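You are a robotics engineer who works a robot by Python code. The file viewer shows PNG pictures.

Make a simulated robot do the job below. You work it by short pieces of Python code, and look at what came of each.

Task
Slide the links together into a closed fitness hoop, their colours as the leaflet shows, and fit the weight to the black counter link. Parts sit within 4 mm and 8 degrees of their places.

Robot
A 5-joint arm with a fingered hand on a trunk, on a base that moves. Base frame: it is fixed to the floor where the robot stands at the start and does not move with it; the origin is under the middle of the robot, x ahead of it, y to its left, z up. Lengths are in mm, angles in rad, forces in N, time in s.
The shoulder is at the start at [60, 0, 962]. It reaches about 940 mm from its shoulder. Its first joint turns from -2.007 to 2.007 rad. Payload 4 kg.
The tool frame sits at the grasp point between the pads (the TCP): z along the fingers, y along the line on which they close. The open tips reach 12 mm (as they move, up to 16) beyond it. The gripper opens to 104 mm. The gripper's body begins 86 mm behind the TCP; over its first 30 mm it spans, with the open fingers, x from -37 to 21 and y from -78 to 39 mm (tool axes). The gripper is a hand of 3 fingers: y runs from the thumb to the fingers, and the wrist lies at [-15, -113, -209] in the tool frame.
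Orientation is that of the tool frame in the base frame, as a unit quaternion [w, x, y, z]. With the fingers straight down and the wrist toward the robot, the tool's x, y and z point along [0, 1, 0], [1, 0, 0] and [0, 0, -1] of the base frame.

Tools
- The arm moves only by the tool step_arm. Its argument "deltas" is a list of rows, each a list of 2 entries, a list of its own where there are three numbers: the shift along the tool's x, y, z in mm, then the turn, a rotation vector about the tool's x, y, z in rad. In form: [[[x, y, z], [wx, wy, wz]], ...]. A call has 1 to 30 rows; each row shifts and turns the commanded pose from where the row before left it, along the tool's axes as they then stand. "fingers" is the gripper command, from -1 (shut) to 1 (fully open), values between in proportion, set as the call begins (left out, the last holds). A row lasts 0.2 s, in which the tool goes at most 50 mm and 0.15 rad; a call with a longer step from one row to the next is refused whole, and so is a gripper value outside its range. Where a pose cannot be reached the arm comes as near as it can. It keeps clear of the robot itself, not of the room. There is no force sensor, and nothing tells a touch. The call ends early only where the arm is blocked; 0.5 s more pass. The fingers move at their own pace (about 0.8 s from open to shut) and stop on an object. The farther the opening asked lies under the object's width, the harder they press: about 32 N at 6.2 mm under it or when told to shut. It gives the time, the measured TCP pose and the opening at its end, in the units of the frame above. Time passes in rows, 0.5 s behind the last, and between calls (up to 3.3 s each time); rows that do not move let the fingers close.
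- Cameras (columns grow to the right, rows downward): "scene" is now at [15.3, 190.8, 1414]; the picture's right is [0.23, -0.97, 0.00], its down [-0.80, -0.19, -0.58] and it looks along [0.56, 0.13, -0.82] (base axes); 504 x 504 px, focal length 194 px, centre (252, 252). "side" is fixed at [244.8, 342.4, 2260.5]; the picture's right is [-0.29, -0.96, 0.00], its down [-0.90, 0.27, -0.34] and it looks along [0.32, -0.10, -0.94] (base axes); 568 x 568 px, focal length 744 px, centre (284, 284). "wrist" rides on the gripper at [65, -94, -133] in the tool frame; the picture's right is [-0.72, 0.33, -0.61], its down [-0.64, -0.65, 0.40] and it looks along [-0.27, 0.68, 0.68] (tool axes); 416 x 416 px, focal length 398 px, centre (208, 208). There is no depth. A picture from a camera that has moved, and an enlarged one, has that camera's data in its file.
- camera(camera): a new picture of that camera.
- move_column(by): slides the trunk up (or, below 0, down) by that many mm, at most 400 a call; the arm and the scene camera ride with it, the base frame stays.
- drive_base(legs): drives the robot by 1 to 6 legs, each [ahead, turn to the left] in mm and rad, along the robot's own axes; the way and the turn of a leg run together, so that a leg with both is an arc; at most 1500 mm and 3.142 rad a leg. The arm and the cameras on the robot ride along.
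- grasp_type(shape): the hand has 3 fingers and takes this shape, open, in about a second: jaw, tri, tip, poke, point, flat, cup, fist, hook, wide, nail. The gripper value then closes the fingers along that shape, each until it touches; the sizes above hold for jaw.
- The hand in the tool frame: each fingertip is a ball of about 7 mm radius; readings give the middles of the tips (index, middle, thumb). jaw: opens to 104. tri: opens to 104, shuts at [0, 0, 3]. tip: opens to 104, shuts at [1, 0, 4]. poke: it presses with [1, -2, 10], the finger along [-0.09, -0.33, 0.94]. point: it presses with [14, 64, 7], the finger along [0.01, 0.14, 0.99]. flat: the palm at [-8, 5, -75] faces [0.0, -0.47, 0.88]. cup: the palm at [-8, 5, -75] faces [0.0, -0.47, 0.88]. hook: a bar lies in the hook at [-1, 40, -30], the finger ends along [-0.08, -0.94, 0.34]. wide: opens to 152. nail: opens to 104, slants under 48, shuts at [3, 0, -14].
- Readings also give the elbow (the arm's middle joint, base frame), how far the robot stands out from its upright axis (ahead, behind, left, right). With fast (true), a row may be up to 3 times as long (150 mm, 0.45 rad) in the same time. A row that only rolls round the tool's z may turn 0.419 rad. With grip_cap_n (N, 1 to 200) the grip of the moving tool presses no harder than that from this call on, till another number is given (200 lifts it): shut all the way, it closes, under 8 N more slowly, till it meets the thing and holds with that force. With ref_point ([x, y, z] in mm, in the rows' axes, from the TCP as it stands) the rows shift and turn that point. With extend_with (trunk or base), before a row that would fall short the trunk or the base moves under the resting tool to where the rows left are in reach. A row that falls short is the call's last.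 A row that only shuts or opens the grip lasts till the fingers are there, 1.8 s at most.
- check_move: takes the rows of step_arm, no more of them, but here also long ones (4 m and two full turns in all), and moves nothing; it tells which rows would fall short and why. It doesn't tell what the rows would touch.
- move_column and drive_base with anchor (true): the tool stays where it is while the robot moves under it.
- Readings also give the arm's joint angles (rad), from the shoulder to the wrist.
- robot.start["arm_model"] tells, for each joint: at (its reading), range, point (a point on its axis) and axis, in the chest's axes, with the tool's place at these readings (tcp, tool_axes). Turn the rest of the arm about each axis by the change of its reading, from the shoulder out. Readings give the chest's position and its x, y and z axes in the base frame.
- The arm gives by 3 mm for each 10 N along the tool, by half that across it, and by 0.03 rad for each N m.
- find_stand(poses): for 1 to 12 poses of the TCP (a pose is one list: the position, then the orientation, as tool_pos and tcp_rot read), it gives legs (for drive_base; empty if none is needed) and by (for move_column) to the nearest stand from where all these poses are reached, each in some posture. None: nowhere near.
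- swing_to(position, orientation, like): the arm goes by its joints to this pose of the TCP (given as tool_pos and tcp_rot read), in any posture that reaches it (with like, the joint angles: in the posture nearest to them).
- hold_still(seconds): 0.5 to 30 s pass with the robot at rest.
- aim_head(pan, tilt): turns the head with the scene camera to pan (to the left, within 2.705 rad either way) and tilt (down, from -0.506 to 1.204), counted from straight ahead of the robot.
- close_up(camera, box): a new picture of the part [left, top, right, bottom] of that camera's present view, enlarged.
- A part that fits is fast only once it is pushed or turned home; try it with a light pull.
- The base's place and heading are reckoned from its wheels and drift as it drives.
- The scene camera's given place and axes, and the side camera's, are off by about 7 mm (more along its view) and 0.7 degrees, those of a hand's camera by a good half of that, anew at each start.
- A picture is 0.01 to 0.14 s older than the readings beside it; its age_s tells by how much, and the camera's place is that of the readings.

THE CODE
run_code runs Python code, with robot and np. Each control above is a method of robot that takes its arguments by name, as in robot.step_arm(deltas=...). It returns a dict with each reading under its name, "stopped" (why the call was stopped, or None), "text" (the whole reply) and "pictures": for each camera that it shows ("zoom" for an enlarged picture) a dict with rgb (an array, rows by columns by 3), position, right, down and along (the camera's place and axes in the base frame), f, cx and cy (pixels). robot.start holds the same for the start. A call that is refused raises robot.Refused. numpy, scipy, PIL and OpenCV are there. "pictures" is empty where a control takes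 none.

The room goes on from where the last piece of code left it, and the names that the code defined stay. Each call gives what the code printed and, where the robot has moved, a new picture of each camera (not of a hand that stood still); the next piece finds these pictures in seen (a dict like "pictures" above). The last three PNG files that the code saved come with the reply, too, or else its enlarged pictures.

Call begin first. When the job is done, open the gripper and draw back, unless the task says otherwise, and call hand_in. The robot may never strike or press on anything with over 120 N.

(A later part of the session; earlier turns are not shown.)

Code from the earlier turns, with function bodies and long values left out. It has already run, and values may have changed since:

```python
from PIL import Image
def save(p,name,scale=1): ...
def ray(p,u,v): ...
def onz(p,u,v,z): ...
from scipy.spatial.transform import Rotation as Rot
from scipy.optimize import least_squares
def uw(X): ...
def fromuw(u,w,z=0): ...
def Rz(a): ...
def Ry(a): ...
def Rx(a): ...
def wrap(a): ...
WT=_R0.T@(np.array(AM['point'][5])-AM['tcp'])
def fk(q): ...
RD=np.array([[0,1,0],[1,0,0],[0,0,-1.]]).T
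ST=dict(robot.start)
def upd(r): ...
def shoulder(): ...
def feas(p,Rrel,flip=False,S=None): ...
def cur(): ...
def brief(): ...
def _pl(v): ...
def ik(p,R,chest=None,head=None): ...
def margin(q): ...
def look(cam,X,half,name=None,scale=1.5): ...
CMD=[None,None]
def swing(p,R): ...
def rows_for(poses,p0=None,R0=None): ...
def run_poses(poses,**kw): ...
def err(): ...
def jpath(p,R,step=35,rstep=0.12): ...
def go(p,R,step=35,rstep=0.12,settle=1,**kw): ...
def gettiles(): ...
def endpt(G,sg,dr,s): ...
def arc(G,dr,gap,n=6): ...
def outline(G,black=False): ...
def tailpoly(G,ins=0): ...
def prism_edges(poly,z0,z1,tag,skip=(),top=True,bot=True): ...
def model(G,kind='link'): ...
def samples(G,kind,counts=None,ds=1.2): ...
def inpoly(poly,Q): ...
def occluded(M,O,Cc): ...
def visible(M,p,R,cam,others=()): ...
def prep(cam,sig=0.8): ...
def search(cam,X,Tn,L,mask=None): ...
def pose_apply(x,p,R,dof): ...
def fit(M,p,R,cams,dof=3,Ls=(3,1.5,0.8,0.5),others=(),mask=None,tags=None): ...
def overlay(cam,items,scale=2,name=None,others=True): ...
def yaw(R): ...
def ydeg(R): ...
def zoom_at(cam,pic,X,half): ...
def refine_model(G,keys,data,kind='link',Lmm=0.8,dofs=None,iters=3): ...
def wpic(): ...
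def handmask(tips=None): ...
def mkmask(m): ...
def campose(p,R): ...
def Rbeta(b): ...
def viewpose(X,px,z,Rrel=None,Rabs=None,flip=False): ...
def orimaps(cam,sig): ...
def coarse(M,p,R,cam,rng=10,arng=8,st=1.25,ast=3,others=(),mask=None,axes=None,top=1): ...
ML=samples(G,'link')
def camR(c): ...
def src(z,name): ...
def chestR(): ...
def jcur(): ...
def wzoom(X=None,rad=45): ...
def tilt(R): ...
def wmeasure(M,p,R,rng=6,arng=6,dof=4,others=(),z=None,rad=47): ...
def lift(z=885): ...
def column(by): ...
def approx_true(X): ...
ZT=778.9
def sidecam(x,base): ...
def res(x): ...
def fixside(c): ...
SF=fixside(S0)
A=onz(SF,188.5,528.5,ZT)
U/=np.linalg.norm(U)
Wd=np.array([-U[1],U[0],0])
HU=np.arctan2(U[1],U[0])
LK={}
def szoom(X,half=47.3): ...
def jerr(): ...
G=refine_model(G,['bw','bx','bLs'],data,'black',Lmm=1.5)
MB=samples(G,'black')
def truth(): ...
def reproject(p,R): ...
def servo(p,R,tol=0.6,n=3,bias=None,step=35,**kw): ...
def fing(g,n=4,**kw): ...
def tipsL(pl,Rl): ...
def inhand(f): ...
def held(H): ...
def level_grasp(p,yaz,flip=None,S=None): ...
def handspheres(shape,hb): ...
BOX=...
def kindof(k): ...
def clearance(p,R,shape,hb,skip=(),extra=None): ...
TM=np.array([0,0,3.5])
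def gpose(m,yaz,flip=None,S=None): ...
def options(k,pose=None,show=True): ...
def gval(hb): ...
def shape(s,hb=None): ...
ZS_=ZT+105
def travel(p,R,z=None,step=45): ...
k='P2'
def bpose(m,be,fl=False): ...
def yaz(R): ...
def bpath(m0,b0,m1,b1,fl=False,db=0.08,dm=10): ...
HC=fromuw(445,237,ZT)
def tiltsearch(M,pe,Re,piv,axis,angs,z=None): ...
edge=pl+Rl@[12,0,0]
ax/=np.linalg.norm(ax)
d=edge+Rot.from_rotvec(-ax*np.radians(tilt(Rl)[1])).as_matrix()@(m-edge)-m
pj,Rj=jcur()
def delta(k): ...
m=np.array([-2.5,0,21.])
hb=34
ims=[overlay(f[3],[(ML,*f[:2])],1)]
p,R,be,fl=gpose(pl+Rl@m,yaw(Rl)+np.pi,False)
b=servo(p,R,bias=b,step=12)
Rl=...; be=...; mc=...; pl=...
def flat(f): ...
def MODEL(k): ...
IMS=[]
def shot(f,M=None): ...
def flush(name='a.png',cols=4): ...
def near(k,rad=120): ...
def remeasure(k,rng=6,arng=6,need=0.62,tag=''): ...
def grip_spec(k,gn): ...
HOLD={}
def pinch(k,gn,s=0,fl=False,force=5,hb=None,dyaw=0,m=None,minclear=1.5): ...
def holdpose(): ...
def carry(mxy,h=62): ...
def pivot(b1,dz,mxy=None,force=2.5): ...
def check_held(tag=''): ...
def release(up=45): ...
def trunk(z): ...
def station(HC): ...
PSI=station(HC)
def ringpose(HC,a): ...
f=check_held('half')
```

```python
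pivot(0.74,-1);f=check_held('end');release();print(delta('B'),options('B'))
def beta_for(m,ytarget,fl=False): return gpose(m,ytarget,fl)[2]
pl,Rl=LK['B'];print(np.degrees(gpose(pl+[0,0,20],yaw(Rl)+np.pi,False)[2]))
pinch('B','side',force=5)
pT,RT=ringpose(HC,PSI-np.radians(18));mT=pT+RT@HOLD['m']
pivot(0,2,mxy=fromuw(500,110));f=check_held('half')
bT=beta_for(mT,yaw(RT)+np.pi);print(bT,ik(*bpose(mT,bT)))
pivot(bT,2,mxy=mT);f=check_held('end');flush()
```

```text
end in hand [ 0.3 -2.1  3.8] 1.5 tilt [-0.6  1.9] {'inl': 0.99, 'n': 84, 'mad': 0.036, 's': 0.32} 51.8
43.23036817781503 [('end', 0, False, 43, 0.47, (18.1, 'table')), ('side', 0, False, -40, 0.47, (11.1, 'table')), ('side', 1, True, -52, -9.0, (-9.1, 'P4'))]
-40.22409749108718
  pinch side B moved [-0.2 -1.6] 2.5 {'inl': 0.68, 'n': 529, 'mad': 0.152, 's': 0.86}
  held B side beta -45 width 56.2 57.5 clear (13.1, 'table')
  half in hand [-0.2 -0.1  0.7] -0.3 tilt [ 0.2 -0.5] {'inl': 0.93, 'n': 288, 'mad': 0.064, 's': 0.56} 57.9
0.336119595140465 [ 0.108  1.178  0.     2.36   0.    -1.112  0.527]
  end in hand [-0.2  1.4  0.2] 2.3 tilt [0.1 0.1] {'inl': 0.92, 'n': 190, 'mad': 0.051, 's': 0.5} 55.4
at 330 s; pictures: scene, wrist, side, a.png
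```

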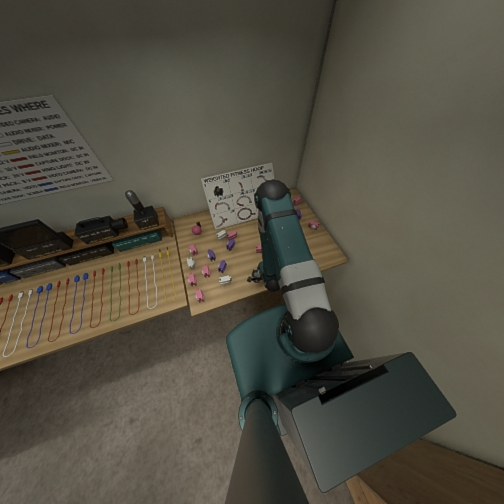

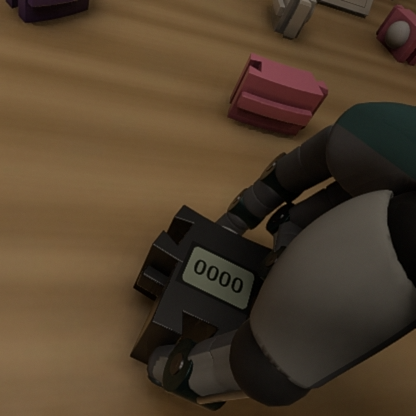

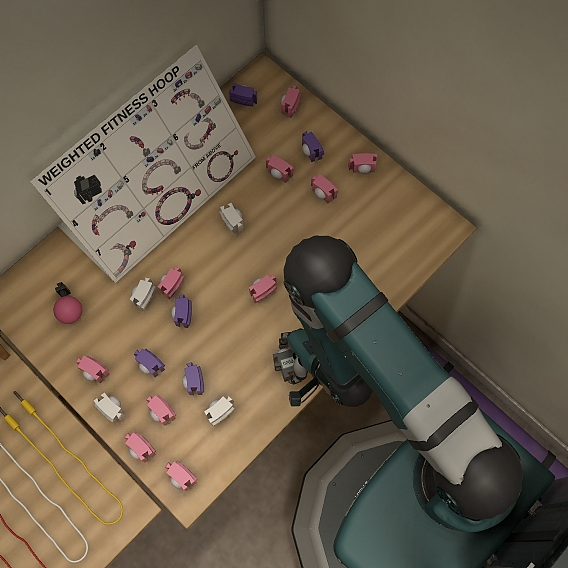

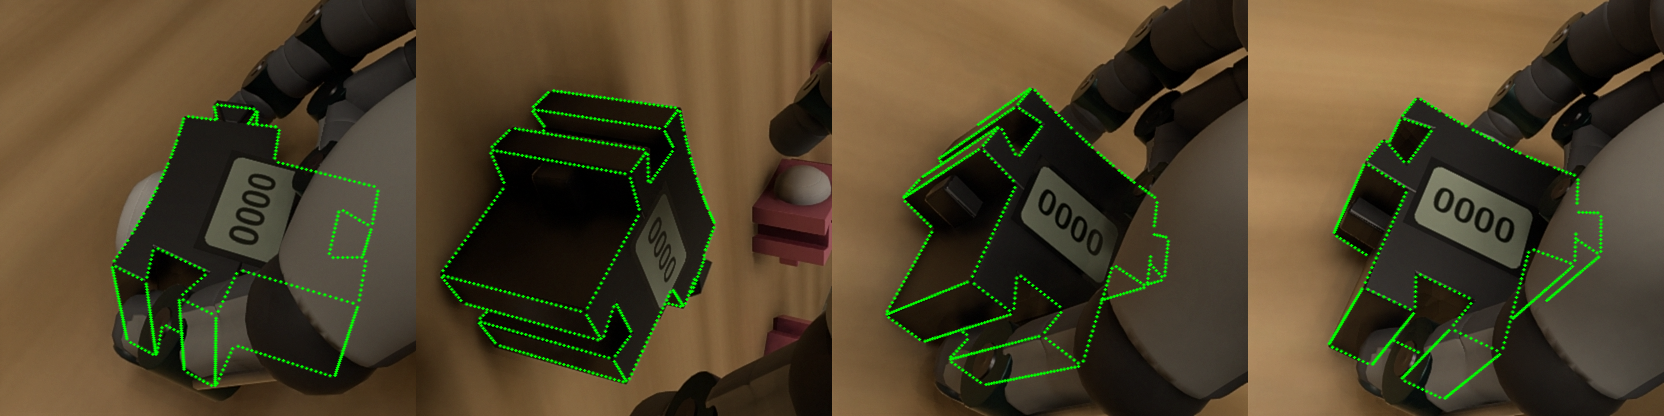

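```python
LK['B']=flat(f);release()
def observe(k,px=(115,235),z=ZT+85,**kw):
    pl,Rl=LK[k];p,R=viewpose(pl+[0,0,19],px,z,RD);travel(p,R,z=z);go(p,R,settle=1);return remeasure(k,tag='observe',**kw)
def nextpose(pose,n=1):
    pl,Rl=pose;c=pl+Rl@[-G['Rm'],0,0];return ringpose(c,yaw(Rl)+n*np.radians(18))
lift(ZT+85);shape('tri',33)
f=observe('B');pT,RT=nextpose(LK['B']);print(uw(pT),ydeg(RT))
MG=np.array([-1.4,0,19.])
p,R,bT,_=gpose(pT+RT@MG,yaw(RT)+np.pi,False);print('beta at target',np.degrees(bT))
k='P2';pl,Rl=LK[k];p,R,be,_=gpose(pl+Rl@MG,yaw(Rl)+np.pi,False);print('beta at link',np.degrees(be))
travel(p,R,z=ZT+85);b=servo(np.r_[p[:2],ZT+60],R,step=20,tol=1);remeasure(k)
pl,Rl=LK[k];p,R,be,_=gpose(pl+Rl@MG,yaw(Rl)+np.pi,False);b=servo(p,R,bias=b,step=12,tol=0.5);print(tipsL(pl,Rl))
fing(-1,n=8,grip_cap_n=3);f=wmeasure(ML,pl,Rl,dof=6,rng=4);print(Rl.T@(f[0]-pl),ydeg(f[1])-ydeg(Rl),tilt(f[1]),f[2]);print(tipsL(*f[:2]));shot(f)
for F in (8,15):
    fing(-1,n=5,grip_cap_n=F);f=wmeasure(ML,pl,Rl,dof=6,rng=4);print(F,Rl.T@(f[0]-pl),ydeg(f[1])-ydeg(Rl),tilt(f[1]),f[2],ST['grip_width']);print(tipsL(*f[:2]));shot(f)
H0=inhand(f);go(CMD[0]+[0,0,10],CMD[1],step=4,settle=1)
for i in range(2):
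    pe,Re=held(H0);f=wmeasure(ML,pe,Re,dof=6,rng=4);print(Re.T@(f[0]-pe),round(ydeg(f[1])-ydeg(Re),2),tilt(f[1]),f[2],f[0][2]-ZT,ST['grip_width'])
    upd(robot.hold_still(seconds=4))
shot(f);flush()
```

```text
observe B moved [-1.3 -1.7] -0.2 {'inl': 0.81, 'n': 478, 'mad': 0.107, 's': 0.92}
[409.77   76.853] -100.46
beta at target -1.2163479750789297
beta at link -2.3412213529569583
   P2 moved [-0.6 -1.6] -0.2 {'inl': 0.96, 'n': 348, 'mad': 0.062, 's': 0.71}
[[-35.442  -7.177  17.86 ]
 [-34.101   8.681  19.382]
 [ 32.133   0.007  19.87 ]]
[ 2.876 -0.201  1.184] 0.2600000000000051 [ 0.009 -0.48 ] {'inl': 0.94, 'n': 231, 'mad': 0.048, 's': 0.44}
[[-27.289  -8.365  17.32 ]
 [-26.596   8.162  16.968]
 [ 23.319   0.702  18.111]]
8 [ 2.337 -0.695  1.363] -0.9299999999999926 [0.142 0.257] {'inl': 0.93, 'n': 229, 'mad': 0.046, 's': 0.47} 33.5
[[-26.911  -8.38   16.824]
 [-27.157   8.607  17.447]
 [ 22.915   0.488  18.288]]
15 [ 2.401 -0.309  2.031] -0.769999999999996 [0.795 0.631] {'inl': 0.93, 'n': 228, 'mad': 0.041, 's': 0.47} 33.6
[[-25.191  -8.887  16.486]
 [-26.112   9.197  16.835]
 [ 22.738   0.95   17.286]]
[ 0.212 -0.037  0.196] -0.03 [0.886 0.593] {'inl': 0.96, 'n': 227, 'mad': 0.043, 's': 0.46} 11.978819023034703 33.6
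[ 0.215  0.561 -0.309] 0.19 [1.41  0.037] {'inl': 0.96, 'n': 234, 'mad': 0.041, 's': 0.47} 11.836111649315285 32.6
at 357 s; pictures: scene, wrist, side, a.png
```

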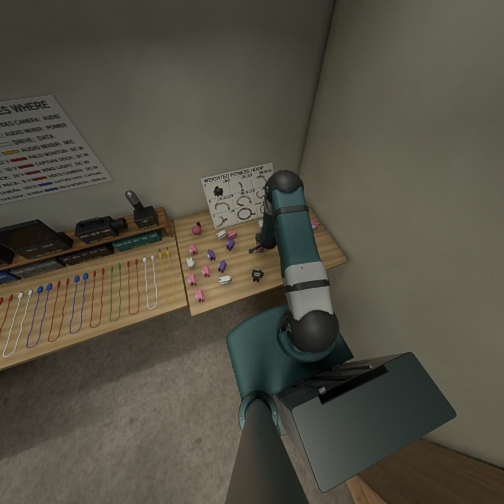

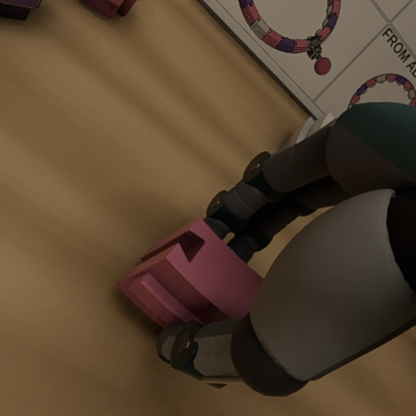

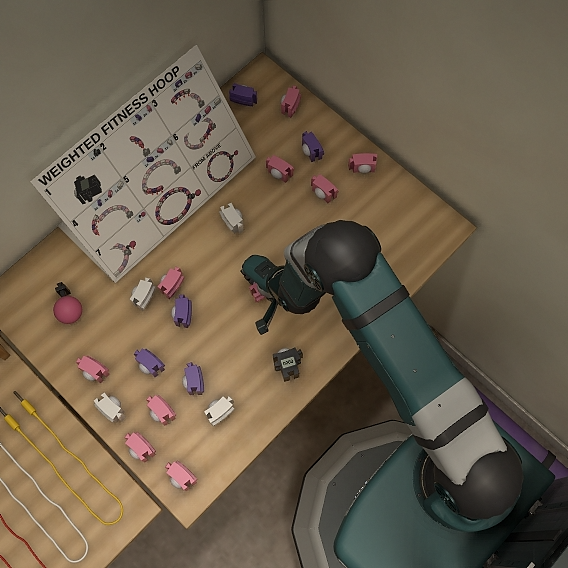

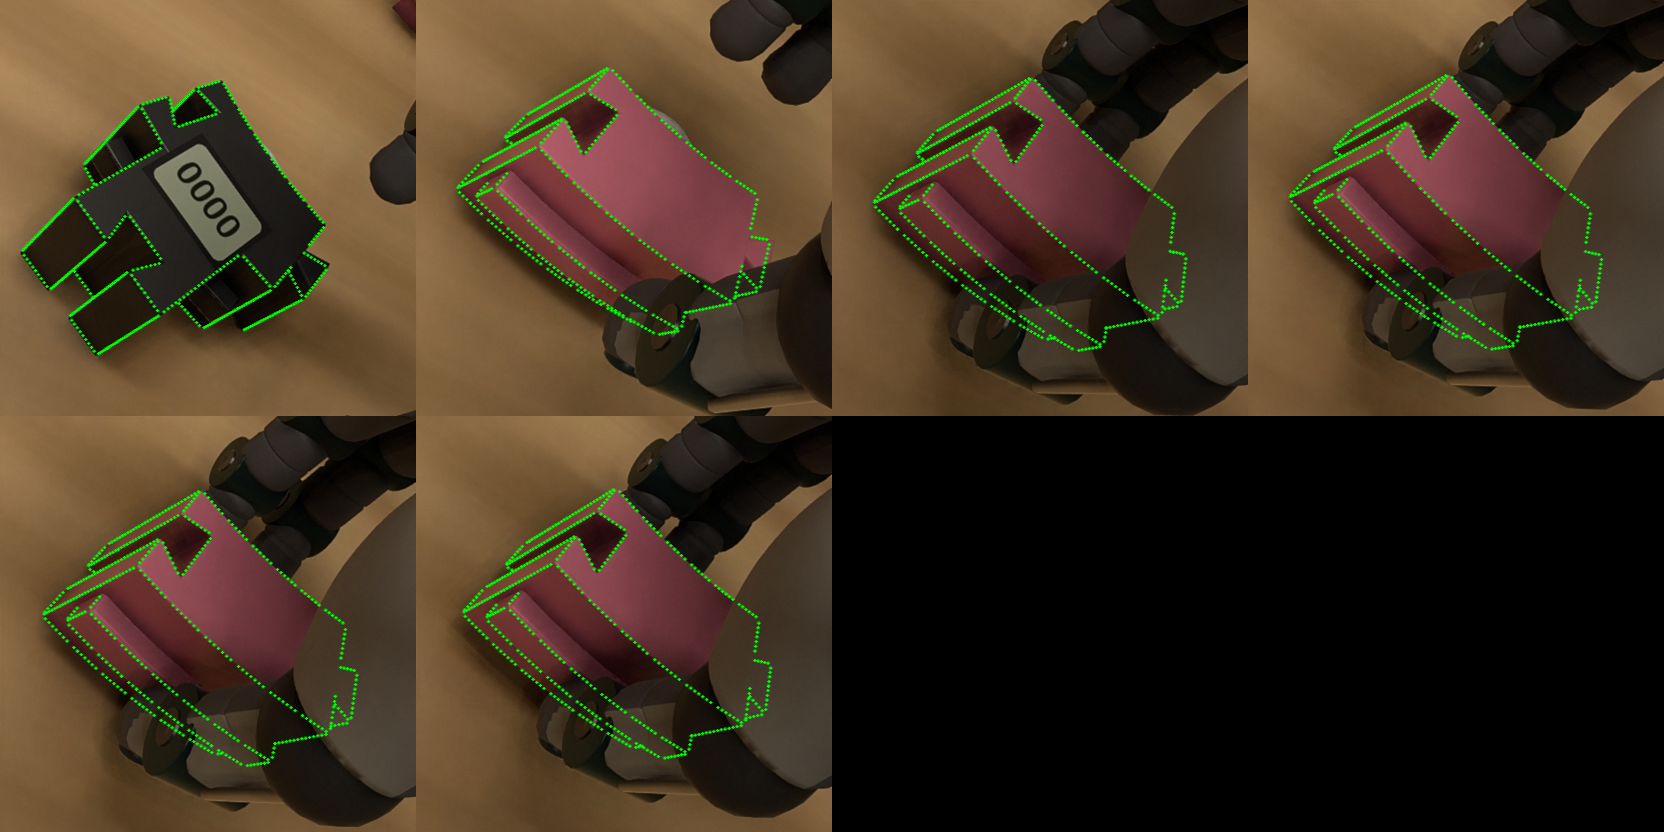

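```python
_model0=model
def model(G,kind='link'):
    E,PR,EL=_model0(G,kind)
    if kind=='black':
        T=G['T']/2;PR=PR+[(np.array(arc(G,T+G['rp'],G['rg'])+arc(G,T,G['rg'])[::-1]),G['rz0'],G['rz1'])]
    return E,PR,EL
MB=samples(G,'black')
JP=np.r_[endpt(G,-1,0,4.3),0]
def manifold(p,pit,ro):
    _,R1=fk([0,0,0,0,0,pit,ro]);lat=-(R1@WT)[1];d=p[:2]-shoulder()[:2]
    return Rz(np.arctan2(d[1],d[0])-np.arcsin(lat/np.linalg.norm(d)))@R1
def plan_tool(H,pT,RT,h,jp=JP,wy=0.6,R0=None):
    """tool pose that brings the held part's joint point (at the middle of the overlap) over its place, its foot h above the table"""
    zo=max(0,(38-h)/2);j=jp+[0,0,zo];X=pT+RT@j+[0,0,h];jt=H[0]+H[1]@j
    q=ik(CMD[0],CMD[1]) if R0 is None else R0;x0=[q[1]+q[3]+q[5],q[6]]
    def pose(x):
        R=CMD[1]
        for i in range(4): p=X-R@jt;R=manifold(p,*x)
        return p,R
    def res(x): return np.degrees(Rot.from_matrix(RT.T@pose(x)[1]@H[1]).as_rotvec())*[1,1,wy]
    s=least_squares(res,x0);return pose(s.x)+(s.fun/[1,1,wy],)
def both(k,prev,H,show=True,rng=3):
    """the held link (6 dof) and the last link of the chain, from the same hand pose"""
    pe,Re=held(H);Mh=MODEL(k);Mp=MODEL(prev);pp,Rp=LK[prev]
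    oth=[(MODEL(j),*LK[j]) for j in CHAIN if j!=prev and np.linalg.norm(LK[j][0]-pp)<70]
    zh=wzoom(pe+Re@[2,-8,20],38);zp=wzoom(pp+Rp@[4,4,24],44)
    s,p1,R1=coarse(Mh,pe,Re,zh,rng=rng,arng=3,st=0.75,ast=1.5,mask=zh['mask'],others=[(Mp,pp,Rp)],axes=[zh['right'],zh['down']])
    fh=fit(Mh,p1,R1,[zh],dof=6,Ls=(1.2,0.7,0.45),mask=zh['mask'],others=[(Mp,pp,Rp)])+(zh,)
    oth=oth+[(Mh,fh[0],fh[1])]
    s,p1,R1=coarse(Mp,pp,Rp,zp,rng=rng+1,arng=3,st=0.75,ast=1.5,mask=zp['mask'],others=oth)
    fp=fit(Mp,p1,R1,[zp,zh],dof=3,Ls=(1.2,),mask=zp['mask'],others=oth)
    fp=fit(Mp,fp[0],fp[1],[zp,zh],dof=4,Ls=(0.7,0.45),mask=zp['mask'],others=oth)+(zp,)
    if show: IMS.append(overlay(zh,[(Mh,*fh[:2]),(Mp,*fp[:2])],1));IMS.append(overlay(zp,[(Mh,*fh[:2]),(Mp,*fp[:2])],1))
    return fh,fp
def relerr(fh,pT,RT,jp=JP):
    h=(fh[0]+fh[1]@jp)[2]-pT[2];j=jp+[0,0,max(0,(38-h)/2)]
    e=RT.T@(fh[0]+fh[1]@j-pT)-j;return e,np.degrees(Rot.from_matrix(RT.T@fh[1]).as_rotvec())
CHAIN=['B'];k='P2';prev='B'
H=inhand(f);pT,RT=nextpose(LK[prev])
go(CMD[0]+[0,0,42],CMD[1],step=15,settle=0)
p,R,oe=plan_tool(H,pT,RT,52);print(oe);go(p,R,step=30)
p,R,oe=plan_tool(H,pT,RT,43);b=servo(p,R,step=10)
fh,fp=both(k,prev,H);print(fh[2],fp[2],fp[0]-LK[prev][0],ydeg(fp[1])-ydeg(LK[prev][1]));print(relerr(fh,*nextpose(fp[:2])));H2=inhand(fh);print(H[1].T@(H2[0]-H[0]))
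flush(cols=2)
```

```text
[ 0.416 -0.01  -0.744]
{'inl': 0.91, 'n': 232, 'mad': 0.038} {'inl': 0.94, 'n': 424, 'mad': 0.063} [-1.037  0.106  0.751] 0.029999999999986926
(array([-0.283,  1.1  , 41.62 ]), array([ 0.576,  0.067, -0.29 ]))
[0.076 0.234 0.057]
at 362 s; pictures: scene, wrist, side, a.png
```

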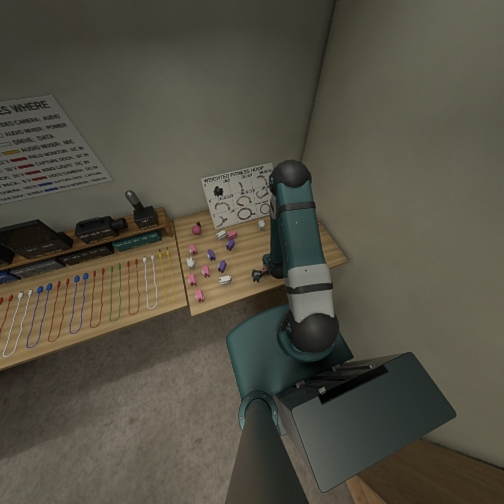

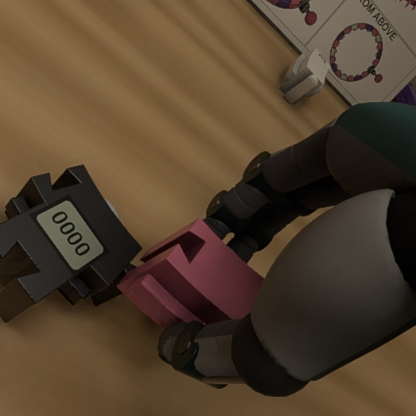

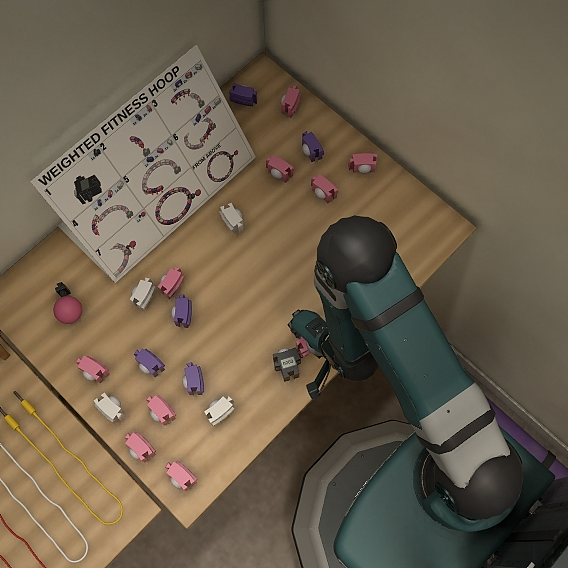

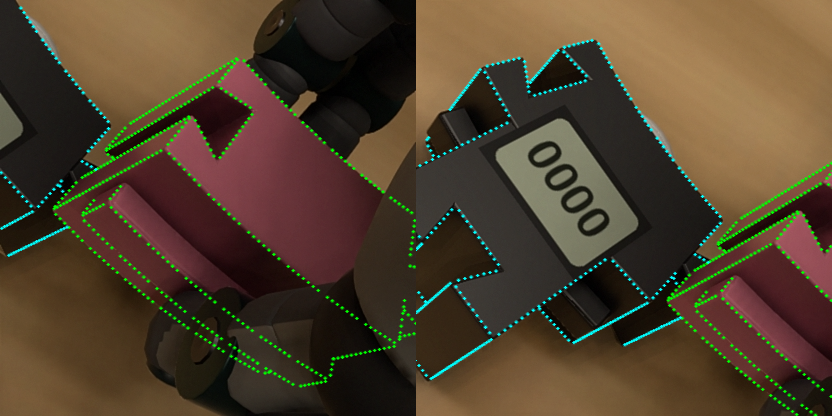

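```python
def ins_step(k,prev,fh,fp,h,gain=0.85,orient=False,step=3,show=False):
    pT,RT=nextpose(fp[:2]);e,er=relerr(fh,pT,RT);H=inhand(fh)
    d=-(RT@[e[0],e[1],0])*gain+[0,0,h-e[2]];R=CMD[1]
    if orient:
        p2,R2,oe=plan_tool(H,pT,RT,e[2]);pj,Rj=fh[3]['tool'];R=R2@Rj.T@CMD[1];jt=H[0]+H[1]@JP;d=d+(CMD[1]-R)@jt
    p=CMD[0]+d
    if abs(d[2])>1 and np.hypot(*d[:2])>0.3:
        p1=np.r_[p[:2],CMD[0][2]];R1=reproject(p1,R);n=int(np.ceil(abs(d[2])/step));ps=[(p1,R1)]+[(p1+(p-p1)*s,reproject(p1+(p-p1)*s,R)) for s in np.linspace(0,1,n+1)[1:]];run_poses(ps)
    else: go(p,reproject(p,R),step=step,settle=0)
    LK[prev]=flat(fp);fh2,fp2=both(k,prev,H,show=show);e,er=relerr(fh2,*nextpose(fp2[:2]));H2=inhand(fh2)
    print('  h',h,'err',e.round(2),er.round(1),'slip',(H[1].T@(H2[0]-H[0])).round(1),'prev moved',(fp2[0]-fp[0]).round(1),fh2[2]['inl'],fp2[2]['inl'],'z err',round(jcur()[0][2]-CMD[0][2],1))
    return fh2,fp2,e,er
fing(-1,n=3,grip_cap_n=10)
for h in (40,39.5):
    fh,fp,e,er=ins_step(k,prev,fh,fp,h)
for h in (35,31,25):
    fh,fp,e,er=ins_step(k,prev,fh,fp,h,gain=0.6,show=True)
    if e[2]>h+2.5: break
flush()
```

```text
h 40 err [ 0.64 -1.12 40.74] [-1.5  0.1 -0.3] slip [ 0.1 -1.  -0.4] prev moved [-0.4 -0.9 -0.1] 0.94 0.96 z err -0.2
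  h 39.5 err [-0.24 -0.21 39.65] [-1.5  0.2 -0.2] slip [ 0.1 -0.1  0.3] prev moved [-0.3  0.5 -0.3] 0.92 0.91 z err -0.6
  h 35 err [-0.07 -0.37 33.74] [-1.5  0.4 -0.4] slip [-0.   0.  -0.1] prev moved [1.6 0.2 0.8] 0.92 0.94 z err -1.0
  h 31 err [ 0.23  0.19 31.27] [-1.5  0.2 -0.7] slip [-0.1  0.  -0.2] prev moved [-1.2  0.2 -0.3] 0.95 0.93 z err -0.9
  h 25 err [ 0.7  -0.29 24.71] [-1.   0.1 -0.4] slip [0.2 0.2 0.3] prev moved [ 0.  -0.3 -0.1] 0.95 0.91 z err -1.3
at 367 s; pictures: scene, wrist, side, a.png
```

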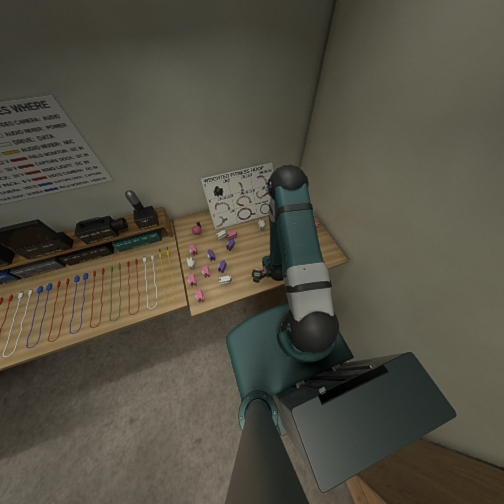

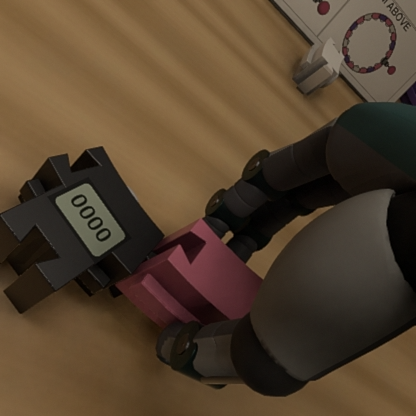

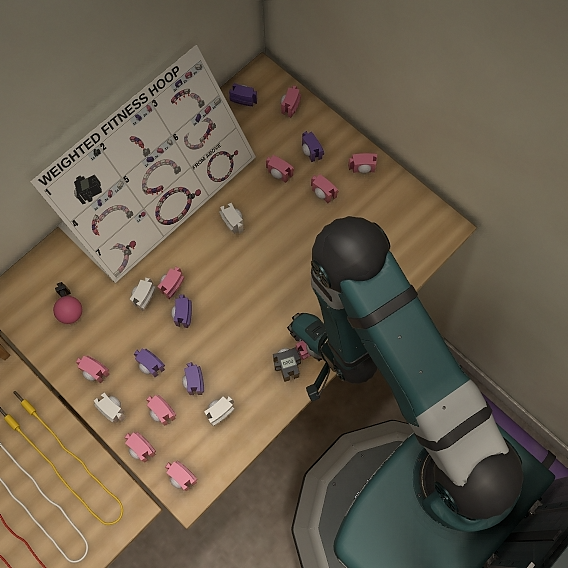

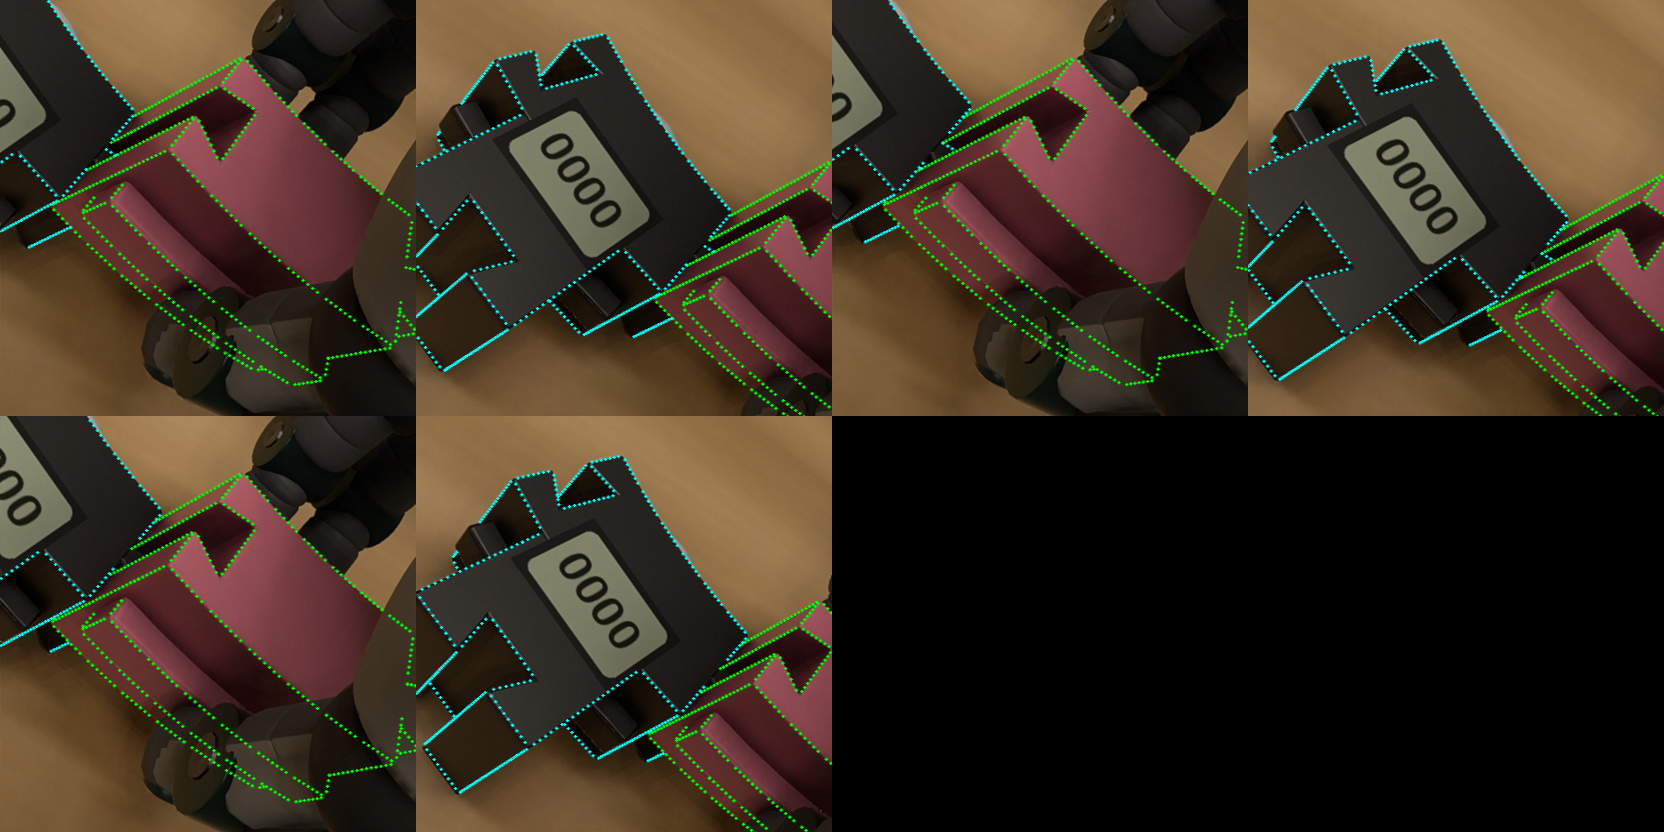

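```python
for h in (17,10,5,2,0,-1):
    fh,fp,e,er=ins_step(k,prev,fh,fp,h,gain=0.4,show=h in(5,-1))
    if e[2]>h+3.5: break
print(tipsL(*fh[:2]))
flush()
```

```text
h 17 err [ 0.35  0.09 16.74] [-1.4  0.2 -2.3] slip [-0.  -0.5 -0.1] prev moved [ 0.7 -0.1 -0.1] 0.96 0.93 z err -1.8
  h 10 err [ 0.3   0.27 10.72] [-1.7  0.2 -1. ] slip [-0.2 -0.1 -0.1] prev moved [-0.5  1.2  0.1] 0.97 0.93 z err -0.9
  h 5 err [ 0.26 -0.01  4.49] [-1.9  0.2 -0.5] slip [-0.2 -0.1 -0.2] prev moved [ 1.1 -0.1  0.5] 0.99 0.91 z err -0.8
  h 2 err [ 0.01 -0.03  1.15] [-1.1  0.5 -0.3] slip [-0.1  0.2  0.1] prev moved [0.4 0.  0.3] 0.97 0.91 z err -1.1
  h 0 err [0.29 0.53 0.42] [-0.2  0.1 -0.6] slip [0.2 0.3 0.3] prev moved [-0.6 -0.1 -0.6] 1.0 0.92 z err -1.2
  h -1 err [ 0.26 -0.45  0.71] [-0.9  0.1 -0.1] slip [-0.3 -0.1  0. ] prev moved [ 0.1 -0.1 -0.3] 0.96 0.89 z err -0.1
[[-25.838  -8.642  16.454]
 [-27.712   9.841  17.669]
 [ 23.227   0.285  17.989]]
at 371 s; pictures: scene, wrist, side, a.png
```

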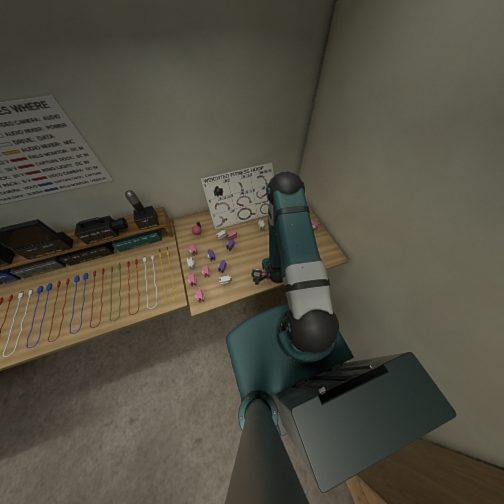

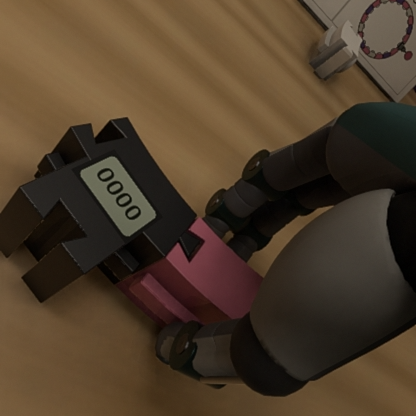

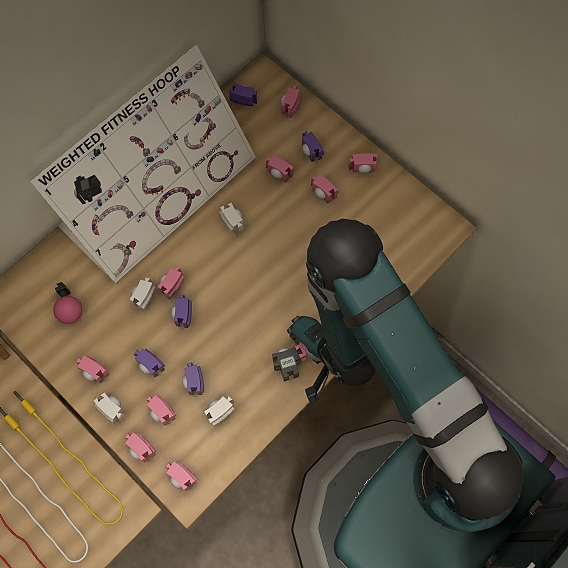

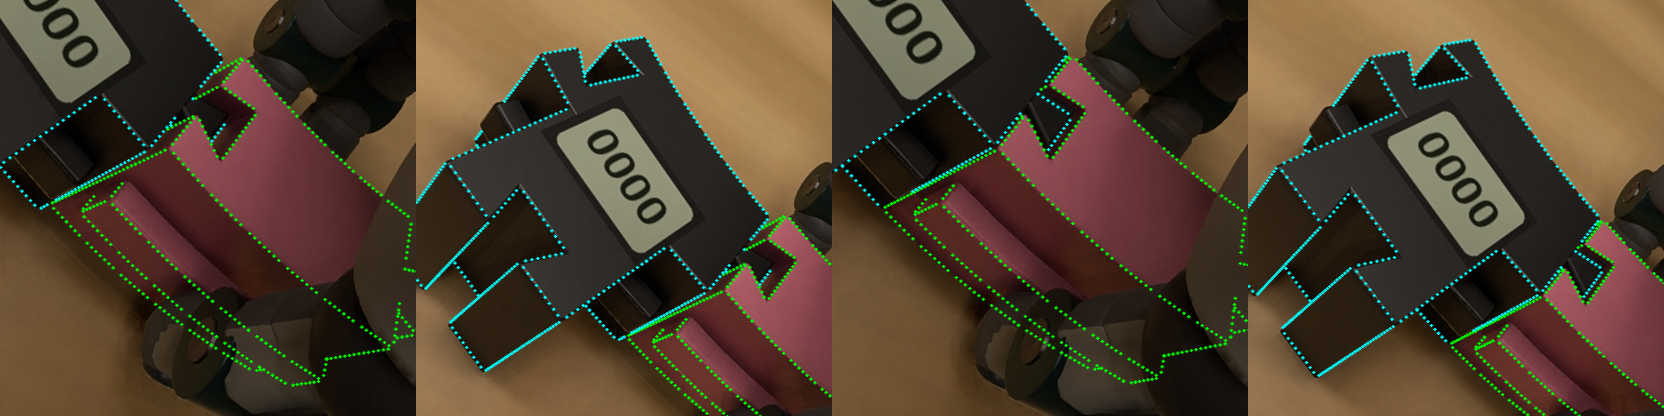

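```python
fh,fp,e,er=ins_step(k,prev,fh,fp,-1.5,gain=0,show=True)
z0=CMD[0][2];print(fh[0][2]-ZT,fp[0][2]-ZT)
go(CMD[0]+[0,0,9],CMD[1],step=2,settle=1)
fh2,fp2=both(k,prev,inhand(fh),rng=6);print(fh2[0][2]-ZT,fp2[0][2]-ZT,tilt(fh2[1]),fh2[2],fp2[2],relerr(fh2,*nextpose(fp2[:2])))
f6=fit(MB,fp2[0],fp2[1],[fp2[3]],dof=6,Ls=(2,1,0.5),others=[(ML,*fh2[:2])],mask=fp2[3]['mask']);print(f6[0][2]-ZT,tilt(f6[1]),f6[2])
flush(cols=2)
```

```text
h -1.5 err [-0.01 -0.35  0.35] [-1.1  0.1 -0. ] slip [-0.  -0.3  0.3] prev moved [ 0.3 -0.1  0.6] 0.98 0.92 z err 2.0
1.1711718747671966 1.2342560253243846
6.651756337690699 0.8619609356165938 [-1.744  0.385] {'inl': 0.94, 'n': 150, 'mad': 0.075} {'inl': 0.9, 'n': 457, 'mad': 0.072} (array([ 0.168, -0.35 ,  6.451]), array([-1.742,  0.392, -0.438]))
0.8839984722906138 [ 0.242 -0.126] {'inl': 0.91, 'n': 384, 'mad': 0.075}
at 373 s; pictures: scene, wrist, side, a.png
```

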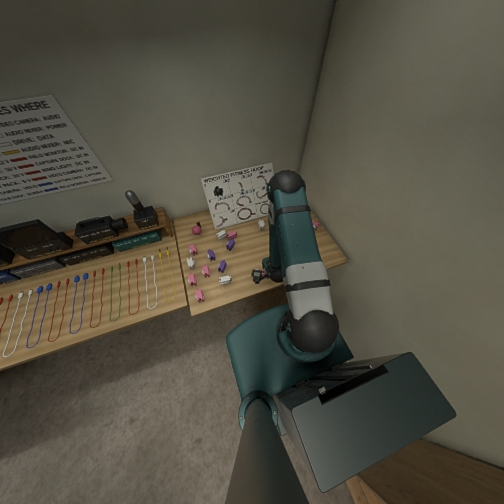

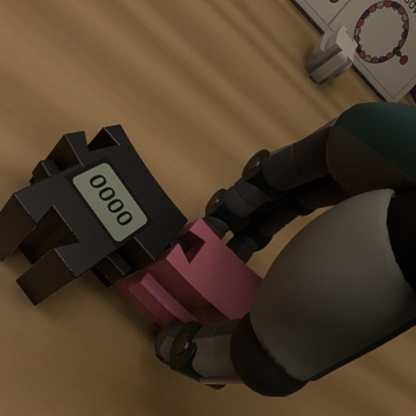

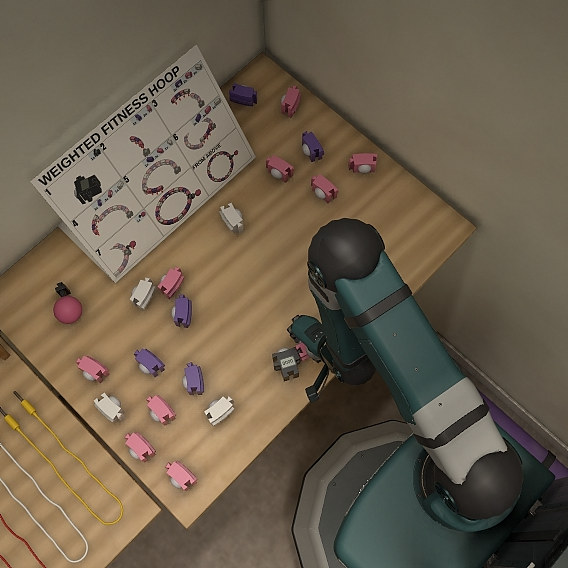

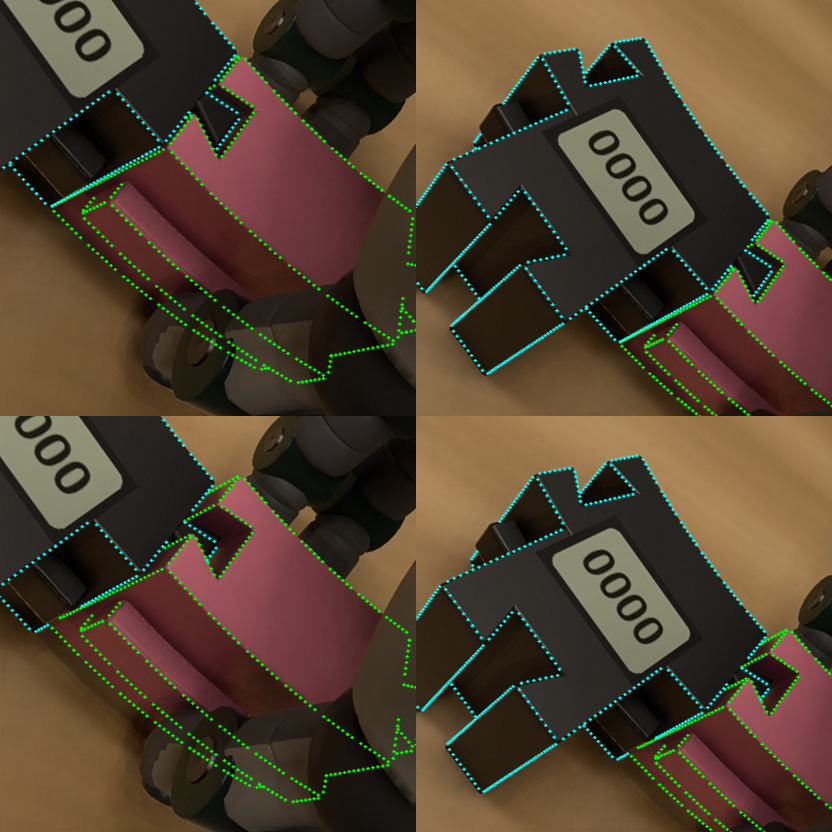

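```python
go(CMD[0]+[0,0,40],CMD[1],step=6,settle=0);go(CMD[0]+[0,0,14],CMD[1],step=14,settle=0)
H=inhand(fh2);mc=CMD[0]+CMD[1]@TM;be=np.arcsin(-(CMD[1][2,0]))
be=float(np.arctan2(CMD[1][2,0],-CMD[1][2,2]));print(be,np.abs(bpose(mc,be)[1]-CMD[1]).max())
m=fromuw(650,70,ZT+18.5);run_poses(bpath(mc,be,m+[0,0,60],0,dm=30));p,R=bpose(m,0);b=servo(p+[0,0,8],R,step=15,tol=1);servo(p,R,bias=b,step=3,n=0)
LK['P2']=flat(held(H));fing(gval(33),n=5);go(CMD[0]+[0,0,45],CMD[1],step=15);remeasure('P2')
LK['B']=flat(fp2)
pinch('B','side',force=5)
HC=fromuw(385,252,ZT);NB=HU+np.radians(-56);pT,RT=ringpose(HC,NB);print(uw(pT))
pivot(-0.2,2,mxy=pT+RT@HOLD['m']);f=check_held()
pivot(-0.78,2);f=check_held();LK['B']=flat(f);release();print(delta('B'));flush()
```

```text
-0.024245882770469258 0.0022673137489827504
   P2 moved [0.  1.6] 0.2 {'inl': 0.98, 'n': 312, 'mad': 0.074, 's': 0.63}
  pinch side B moved [-0.9  0.2] -0.4 {'inl': 0.91, 'n': 228, 'mad': 0.057, 's': 0.59}
  held B side beta 18 width 57.9 57.1 clear (13.0, 'table')
[477.714 114.546]
   in hand [1.7 0.1 3.2] 2.4 tilt [0.7 0.2] {'inl': 0.95, 'n': 243, 'mad': 0.088, 's': 0.44} 56.2
   in hand [1.2 0.5 1.2] 0.4 tilt [ 0.2 -0.6] {'inl': 0.91, 'n': 231, 'mad': 0.059, 's': 0.43} 56.0
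45.48411833777946
at 407 s; pictures: scene, wrist, side, a.png
```

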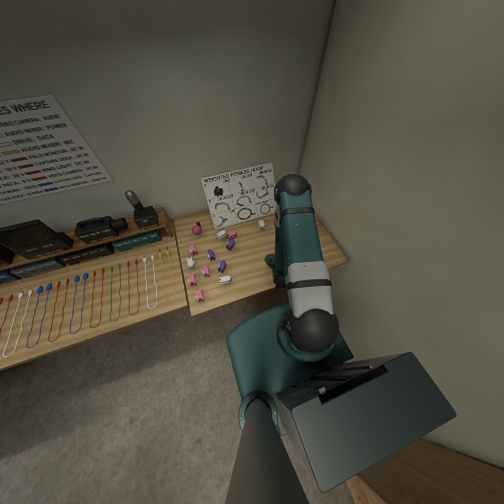

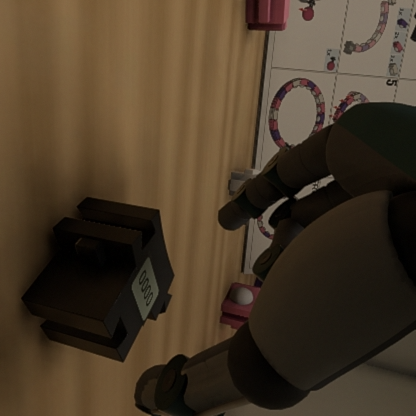

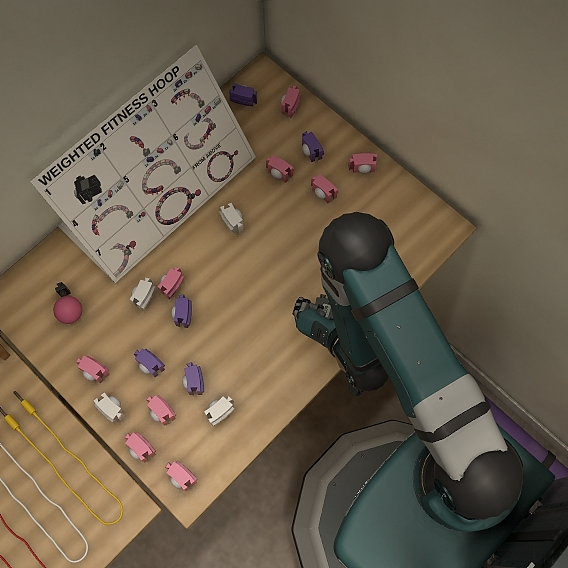

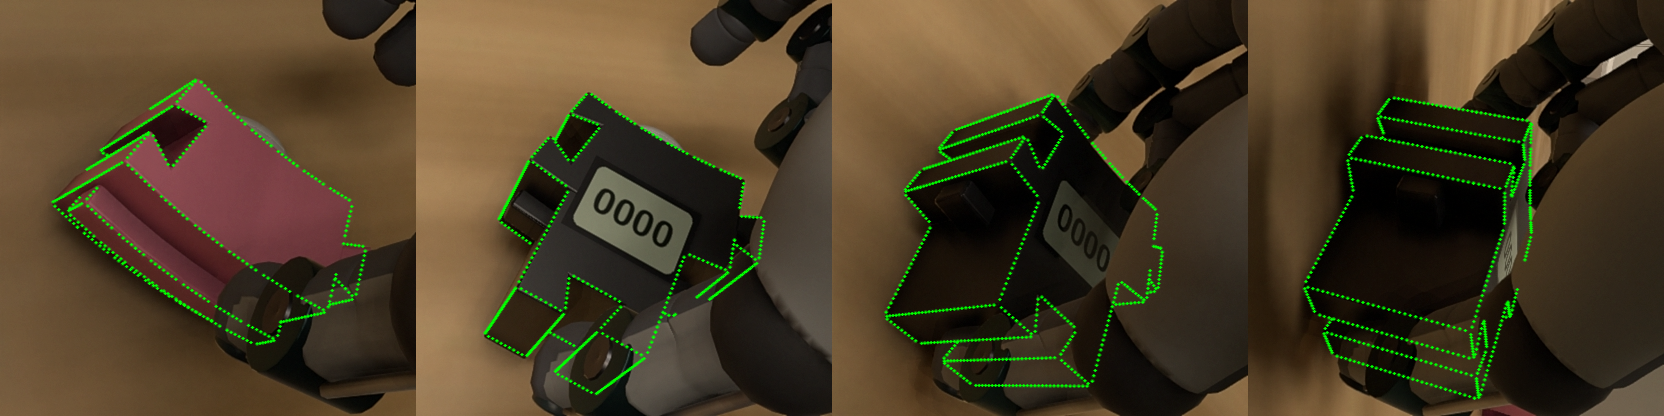

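```python
p=fromuw(400,200,ZT+130);lift(ZT+100);go(p,feas(p,RD))
zc=ST['chest position'][2]-100
S=fixside(robot.camera(camera='side')['pictures']['side'])
for px in [(335,535),(350,505),(395,460),(300,520),(340,440)]: print(px,uw(onz(SF,*px,zc)),uw(onz(SF,*px,250)))
print(uw(ST['chest position']))
z=robot.close_up(camera='scene',box=[180,250,420,490])['pictures']['zoom'];save(z,'a.png',1.5)
old=dict(ST)
for adv in (110,135):
  for cz in (1050,1120):
    ST['chest position']=list(np.array(old['chest position'])+np.array(old['chest axes'][0])*adv);ST['chest position'][2]=cz
    print(adv,cz,[(k,[o for o in options(k) if not o[2]]) for k in ('V5','P6')])
ST.update(old)
```

```text
(335, 535) [ 166.71 -195.32] [ 212.036 -226.544]
(350, 505) [ 212.091 -182.937] [ 293.466 -204.324]
(395, 460) [ 305.484 -187.644] [ 461.047 -212.768]
(300, 520) [ 146.667 -145.185] [ 176.072 -136.582]
(340, 440) [ 270.449 -109.465] [398.182 -72.488]
[ 347.955 -336.355]
110 1050 [('V5', [('side', 0, False, 29, -9.0, (-2.2, 'leaflet'))]), ('P6', [('end', 0, False, 25, 0.78, (5.9, 'rightwall'))])]
110 1120 [('V5', [('side', 0, False, 29, -9.0, (-2.2, 'leaflet'))]), ('P6', [('end', 0, False, 25, 0.67, (5.9, 'rightwall'))])]
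135 1050 [('V5', [('side', 0, False, 28, 0.58, (-4.2, 'leaflet'))]), ('P6', [('end', 0, False, 24, 0.94, (6.2, 'rightwall'))])]
135 1120 [('V5', [('side', 0, False, 28, 0.37, (-4.2, 'leaflet'))]), ('P6', [('end', 0, False, 24, 0.86, (6.2, 'rightwall'))])]
at 409 s; pictures: scene, wrist, side, a.png
```

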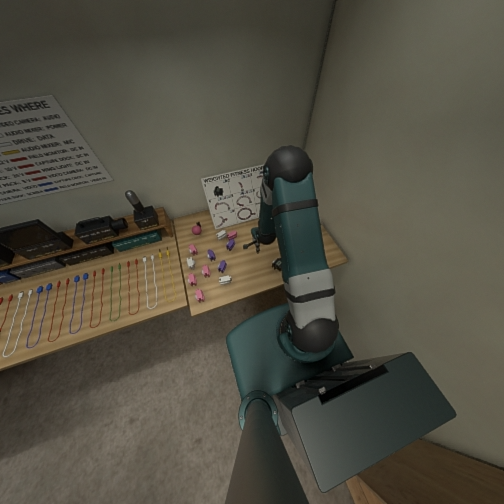

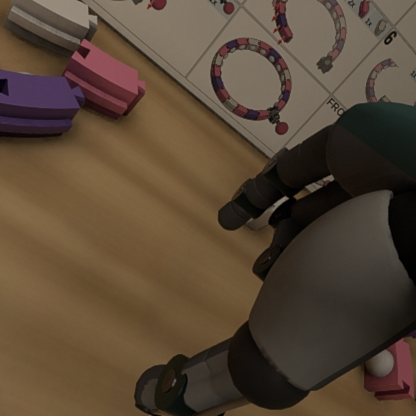

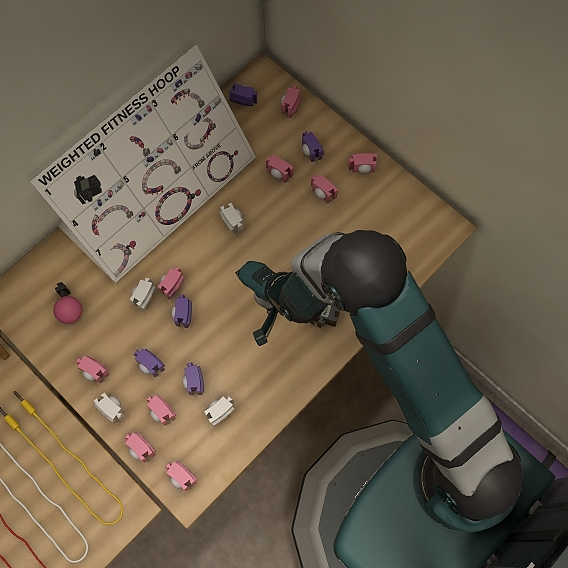

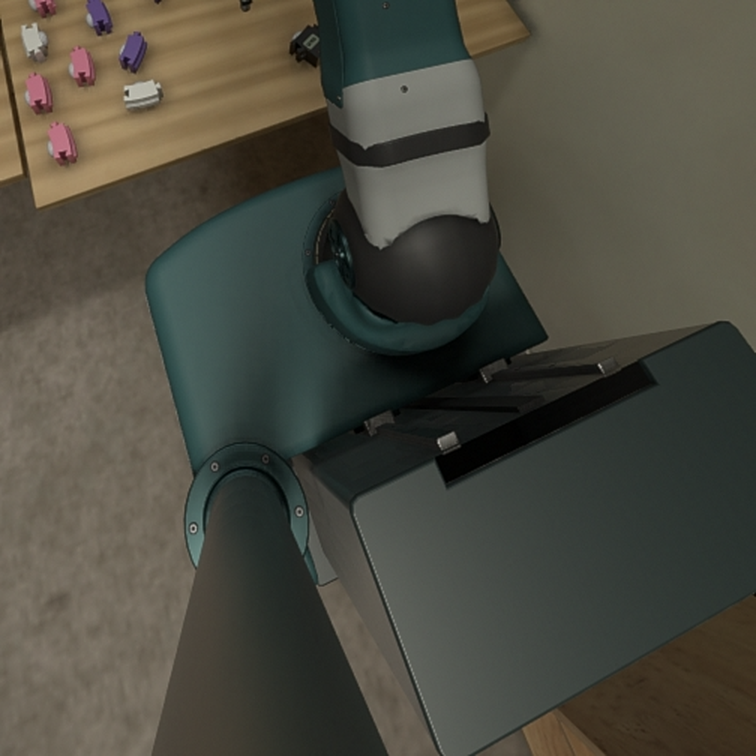

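```python
def onplane(cam,px,X0,n):
    o,d=ray(cam,*px);return o+d*((X0-o)@n)/(d@n)
bl=onz(SF,116,281,ZT);br=onz(SF,255,157,ZT)
tr=onplane(SF,(197,45),br,U);print(uw(tr),tr[2]-ZT);tl=onz(SF,31,181,tr[2]);print(uw(tl),uw(bl),uw(br))
SLOPE=(uw(tr)[1]-uw(br)[1])/(tr[2]-ZT);print(SLOPE)
def clearance(p,R,shape,hb,skip=(),extra=None):
    S=handspheres(shape,hb)
    if extra is not None: S=np.vstack([S,extra])
    X=S[:,:3]@R.T+p;r=S[:,3];best=(99,'')
    for k,(pl,Rl) in LK.items():
        if k in skip or np.linalg.norm(pl[:2]-p[:2])>330: continue
        Y=(X-pl)@Rl
        for b in BOX[kindof(k)]:
            lo=np.array(b[::2]);hi=np.array(b[1::2]);d=(np.linalg.norm(np.maximum(0,np.maximum(lo-Y,Y-hi)),axis=1)-r).min()
            if d<best[0]: best=(round(float(d),1),k)
    u=(X-A)@U;w=(X-A)@Wd;z=X[:,2]-ZT
    nh=len(S)-(0 if extra is None else len(extra))
    dl=np.linalg.norm([np.maximum(0,np.maximum(235-u,u-655)),np.maximum(0,((469+z*0.64)-w)*0.842),np.maximum(0,z-255)],axis=0)-r
    for d,n in (((z-r)[:nh].min(),'table'),((872-u-r).min(),'rightwall'),((648-w-r).min(),'backwall'),(dl.min(),'leaflet'),((np.linalg.norm([np.maximum(0,u+5),np.maximum(0,380-w)],axis=0)-r).min(),'shelf')):
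        if d<best[0]: best=(round(float(d),1),n)
    return best
def resync():
    p,R=jcur();p=p+[0,0,3];swing(p,feas(p,RD))
def drive(d):
    r=upd(robot.drive_base(legs=[[float(d),0]]));print(r['stopped'],ST['robot x, y, heading'],uw(shoulder()));resync()
p=fromuw(400,120,ZT+130);go(p,feas(p,RD))
drive(140)
```

```text
[652.841 615.799] 265.3503281095558
[235.552 619.691] [236.972 473.823] [652.841 470.56 ]
0.5473474753585789
None [334.6, 112.2, 0.493] [ 349.426 -137.289]
at 413 s; pictures: scene, wrist, side
```

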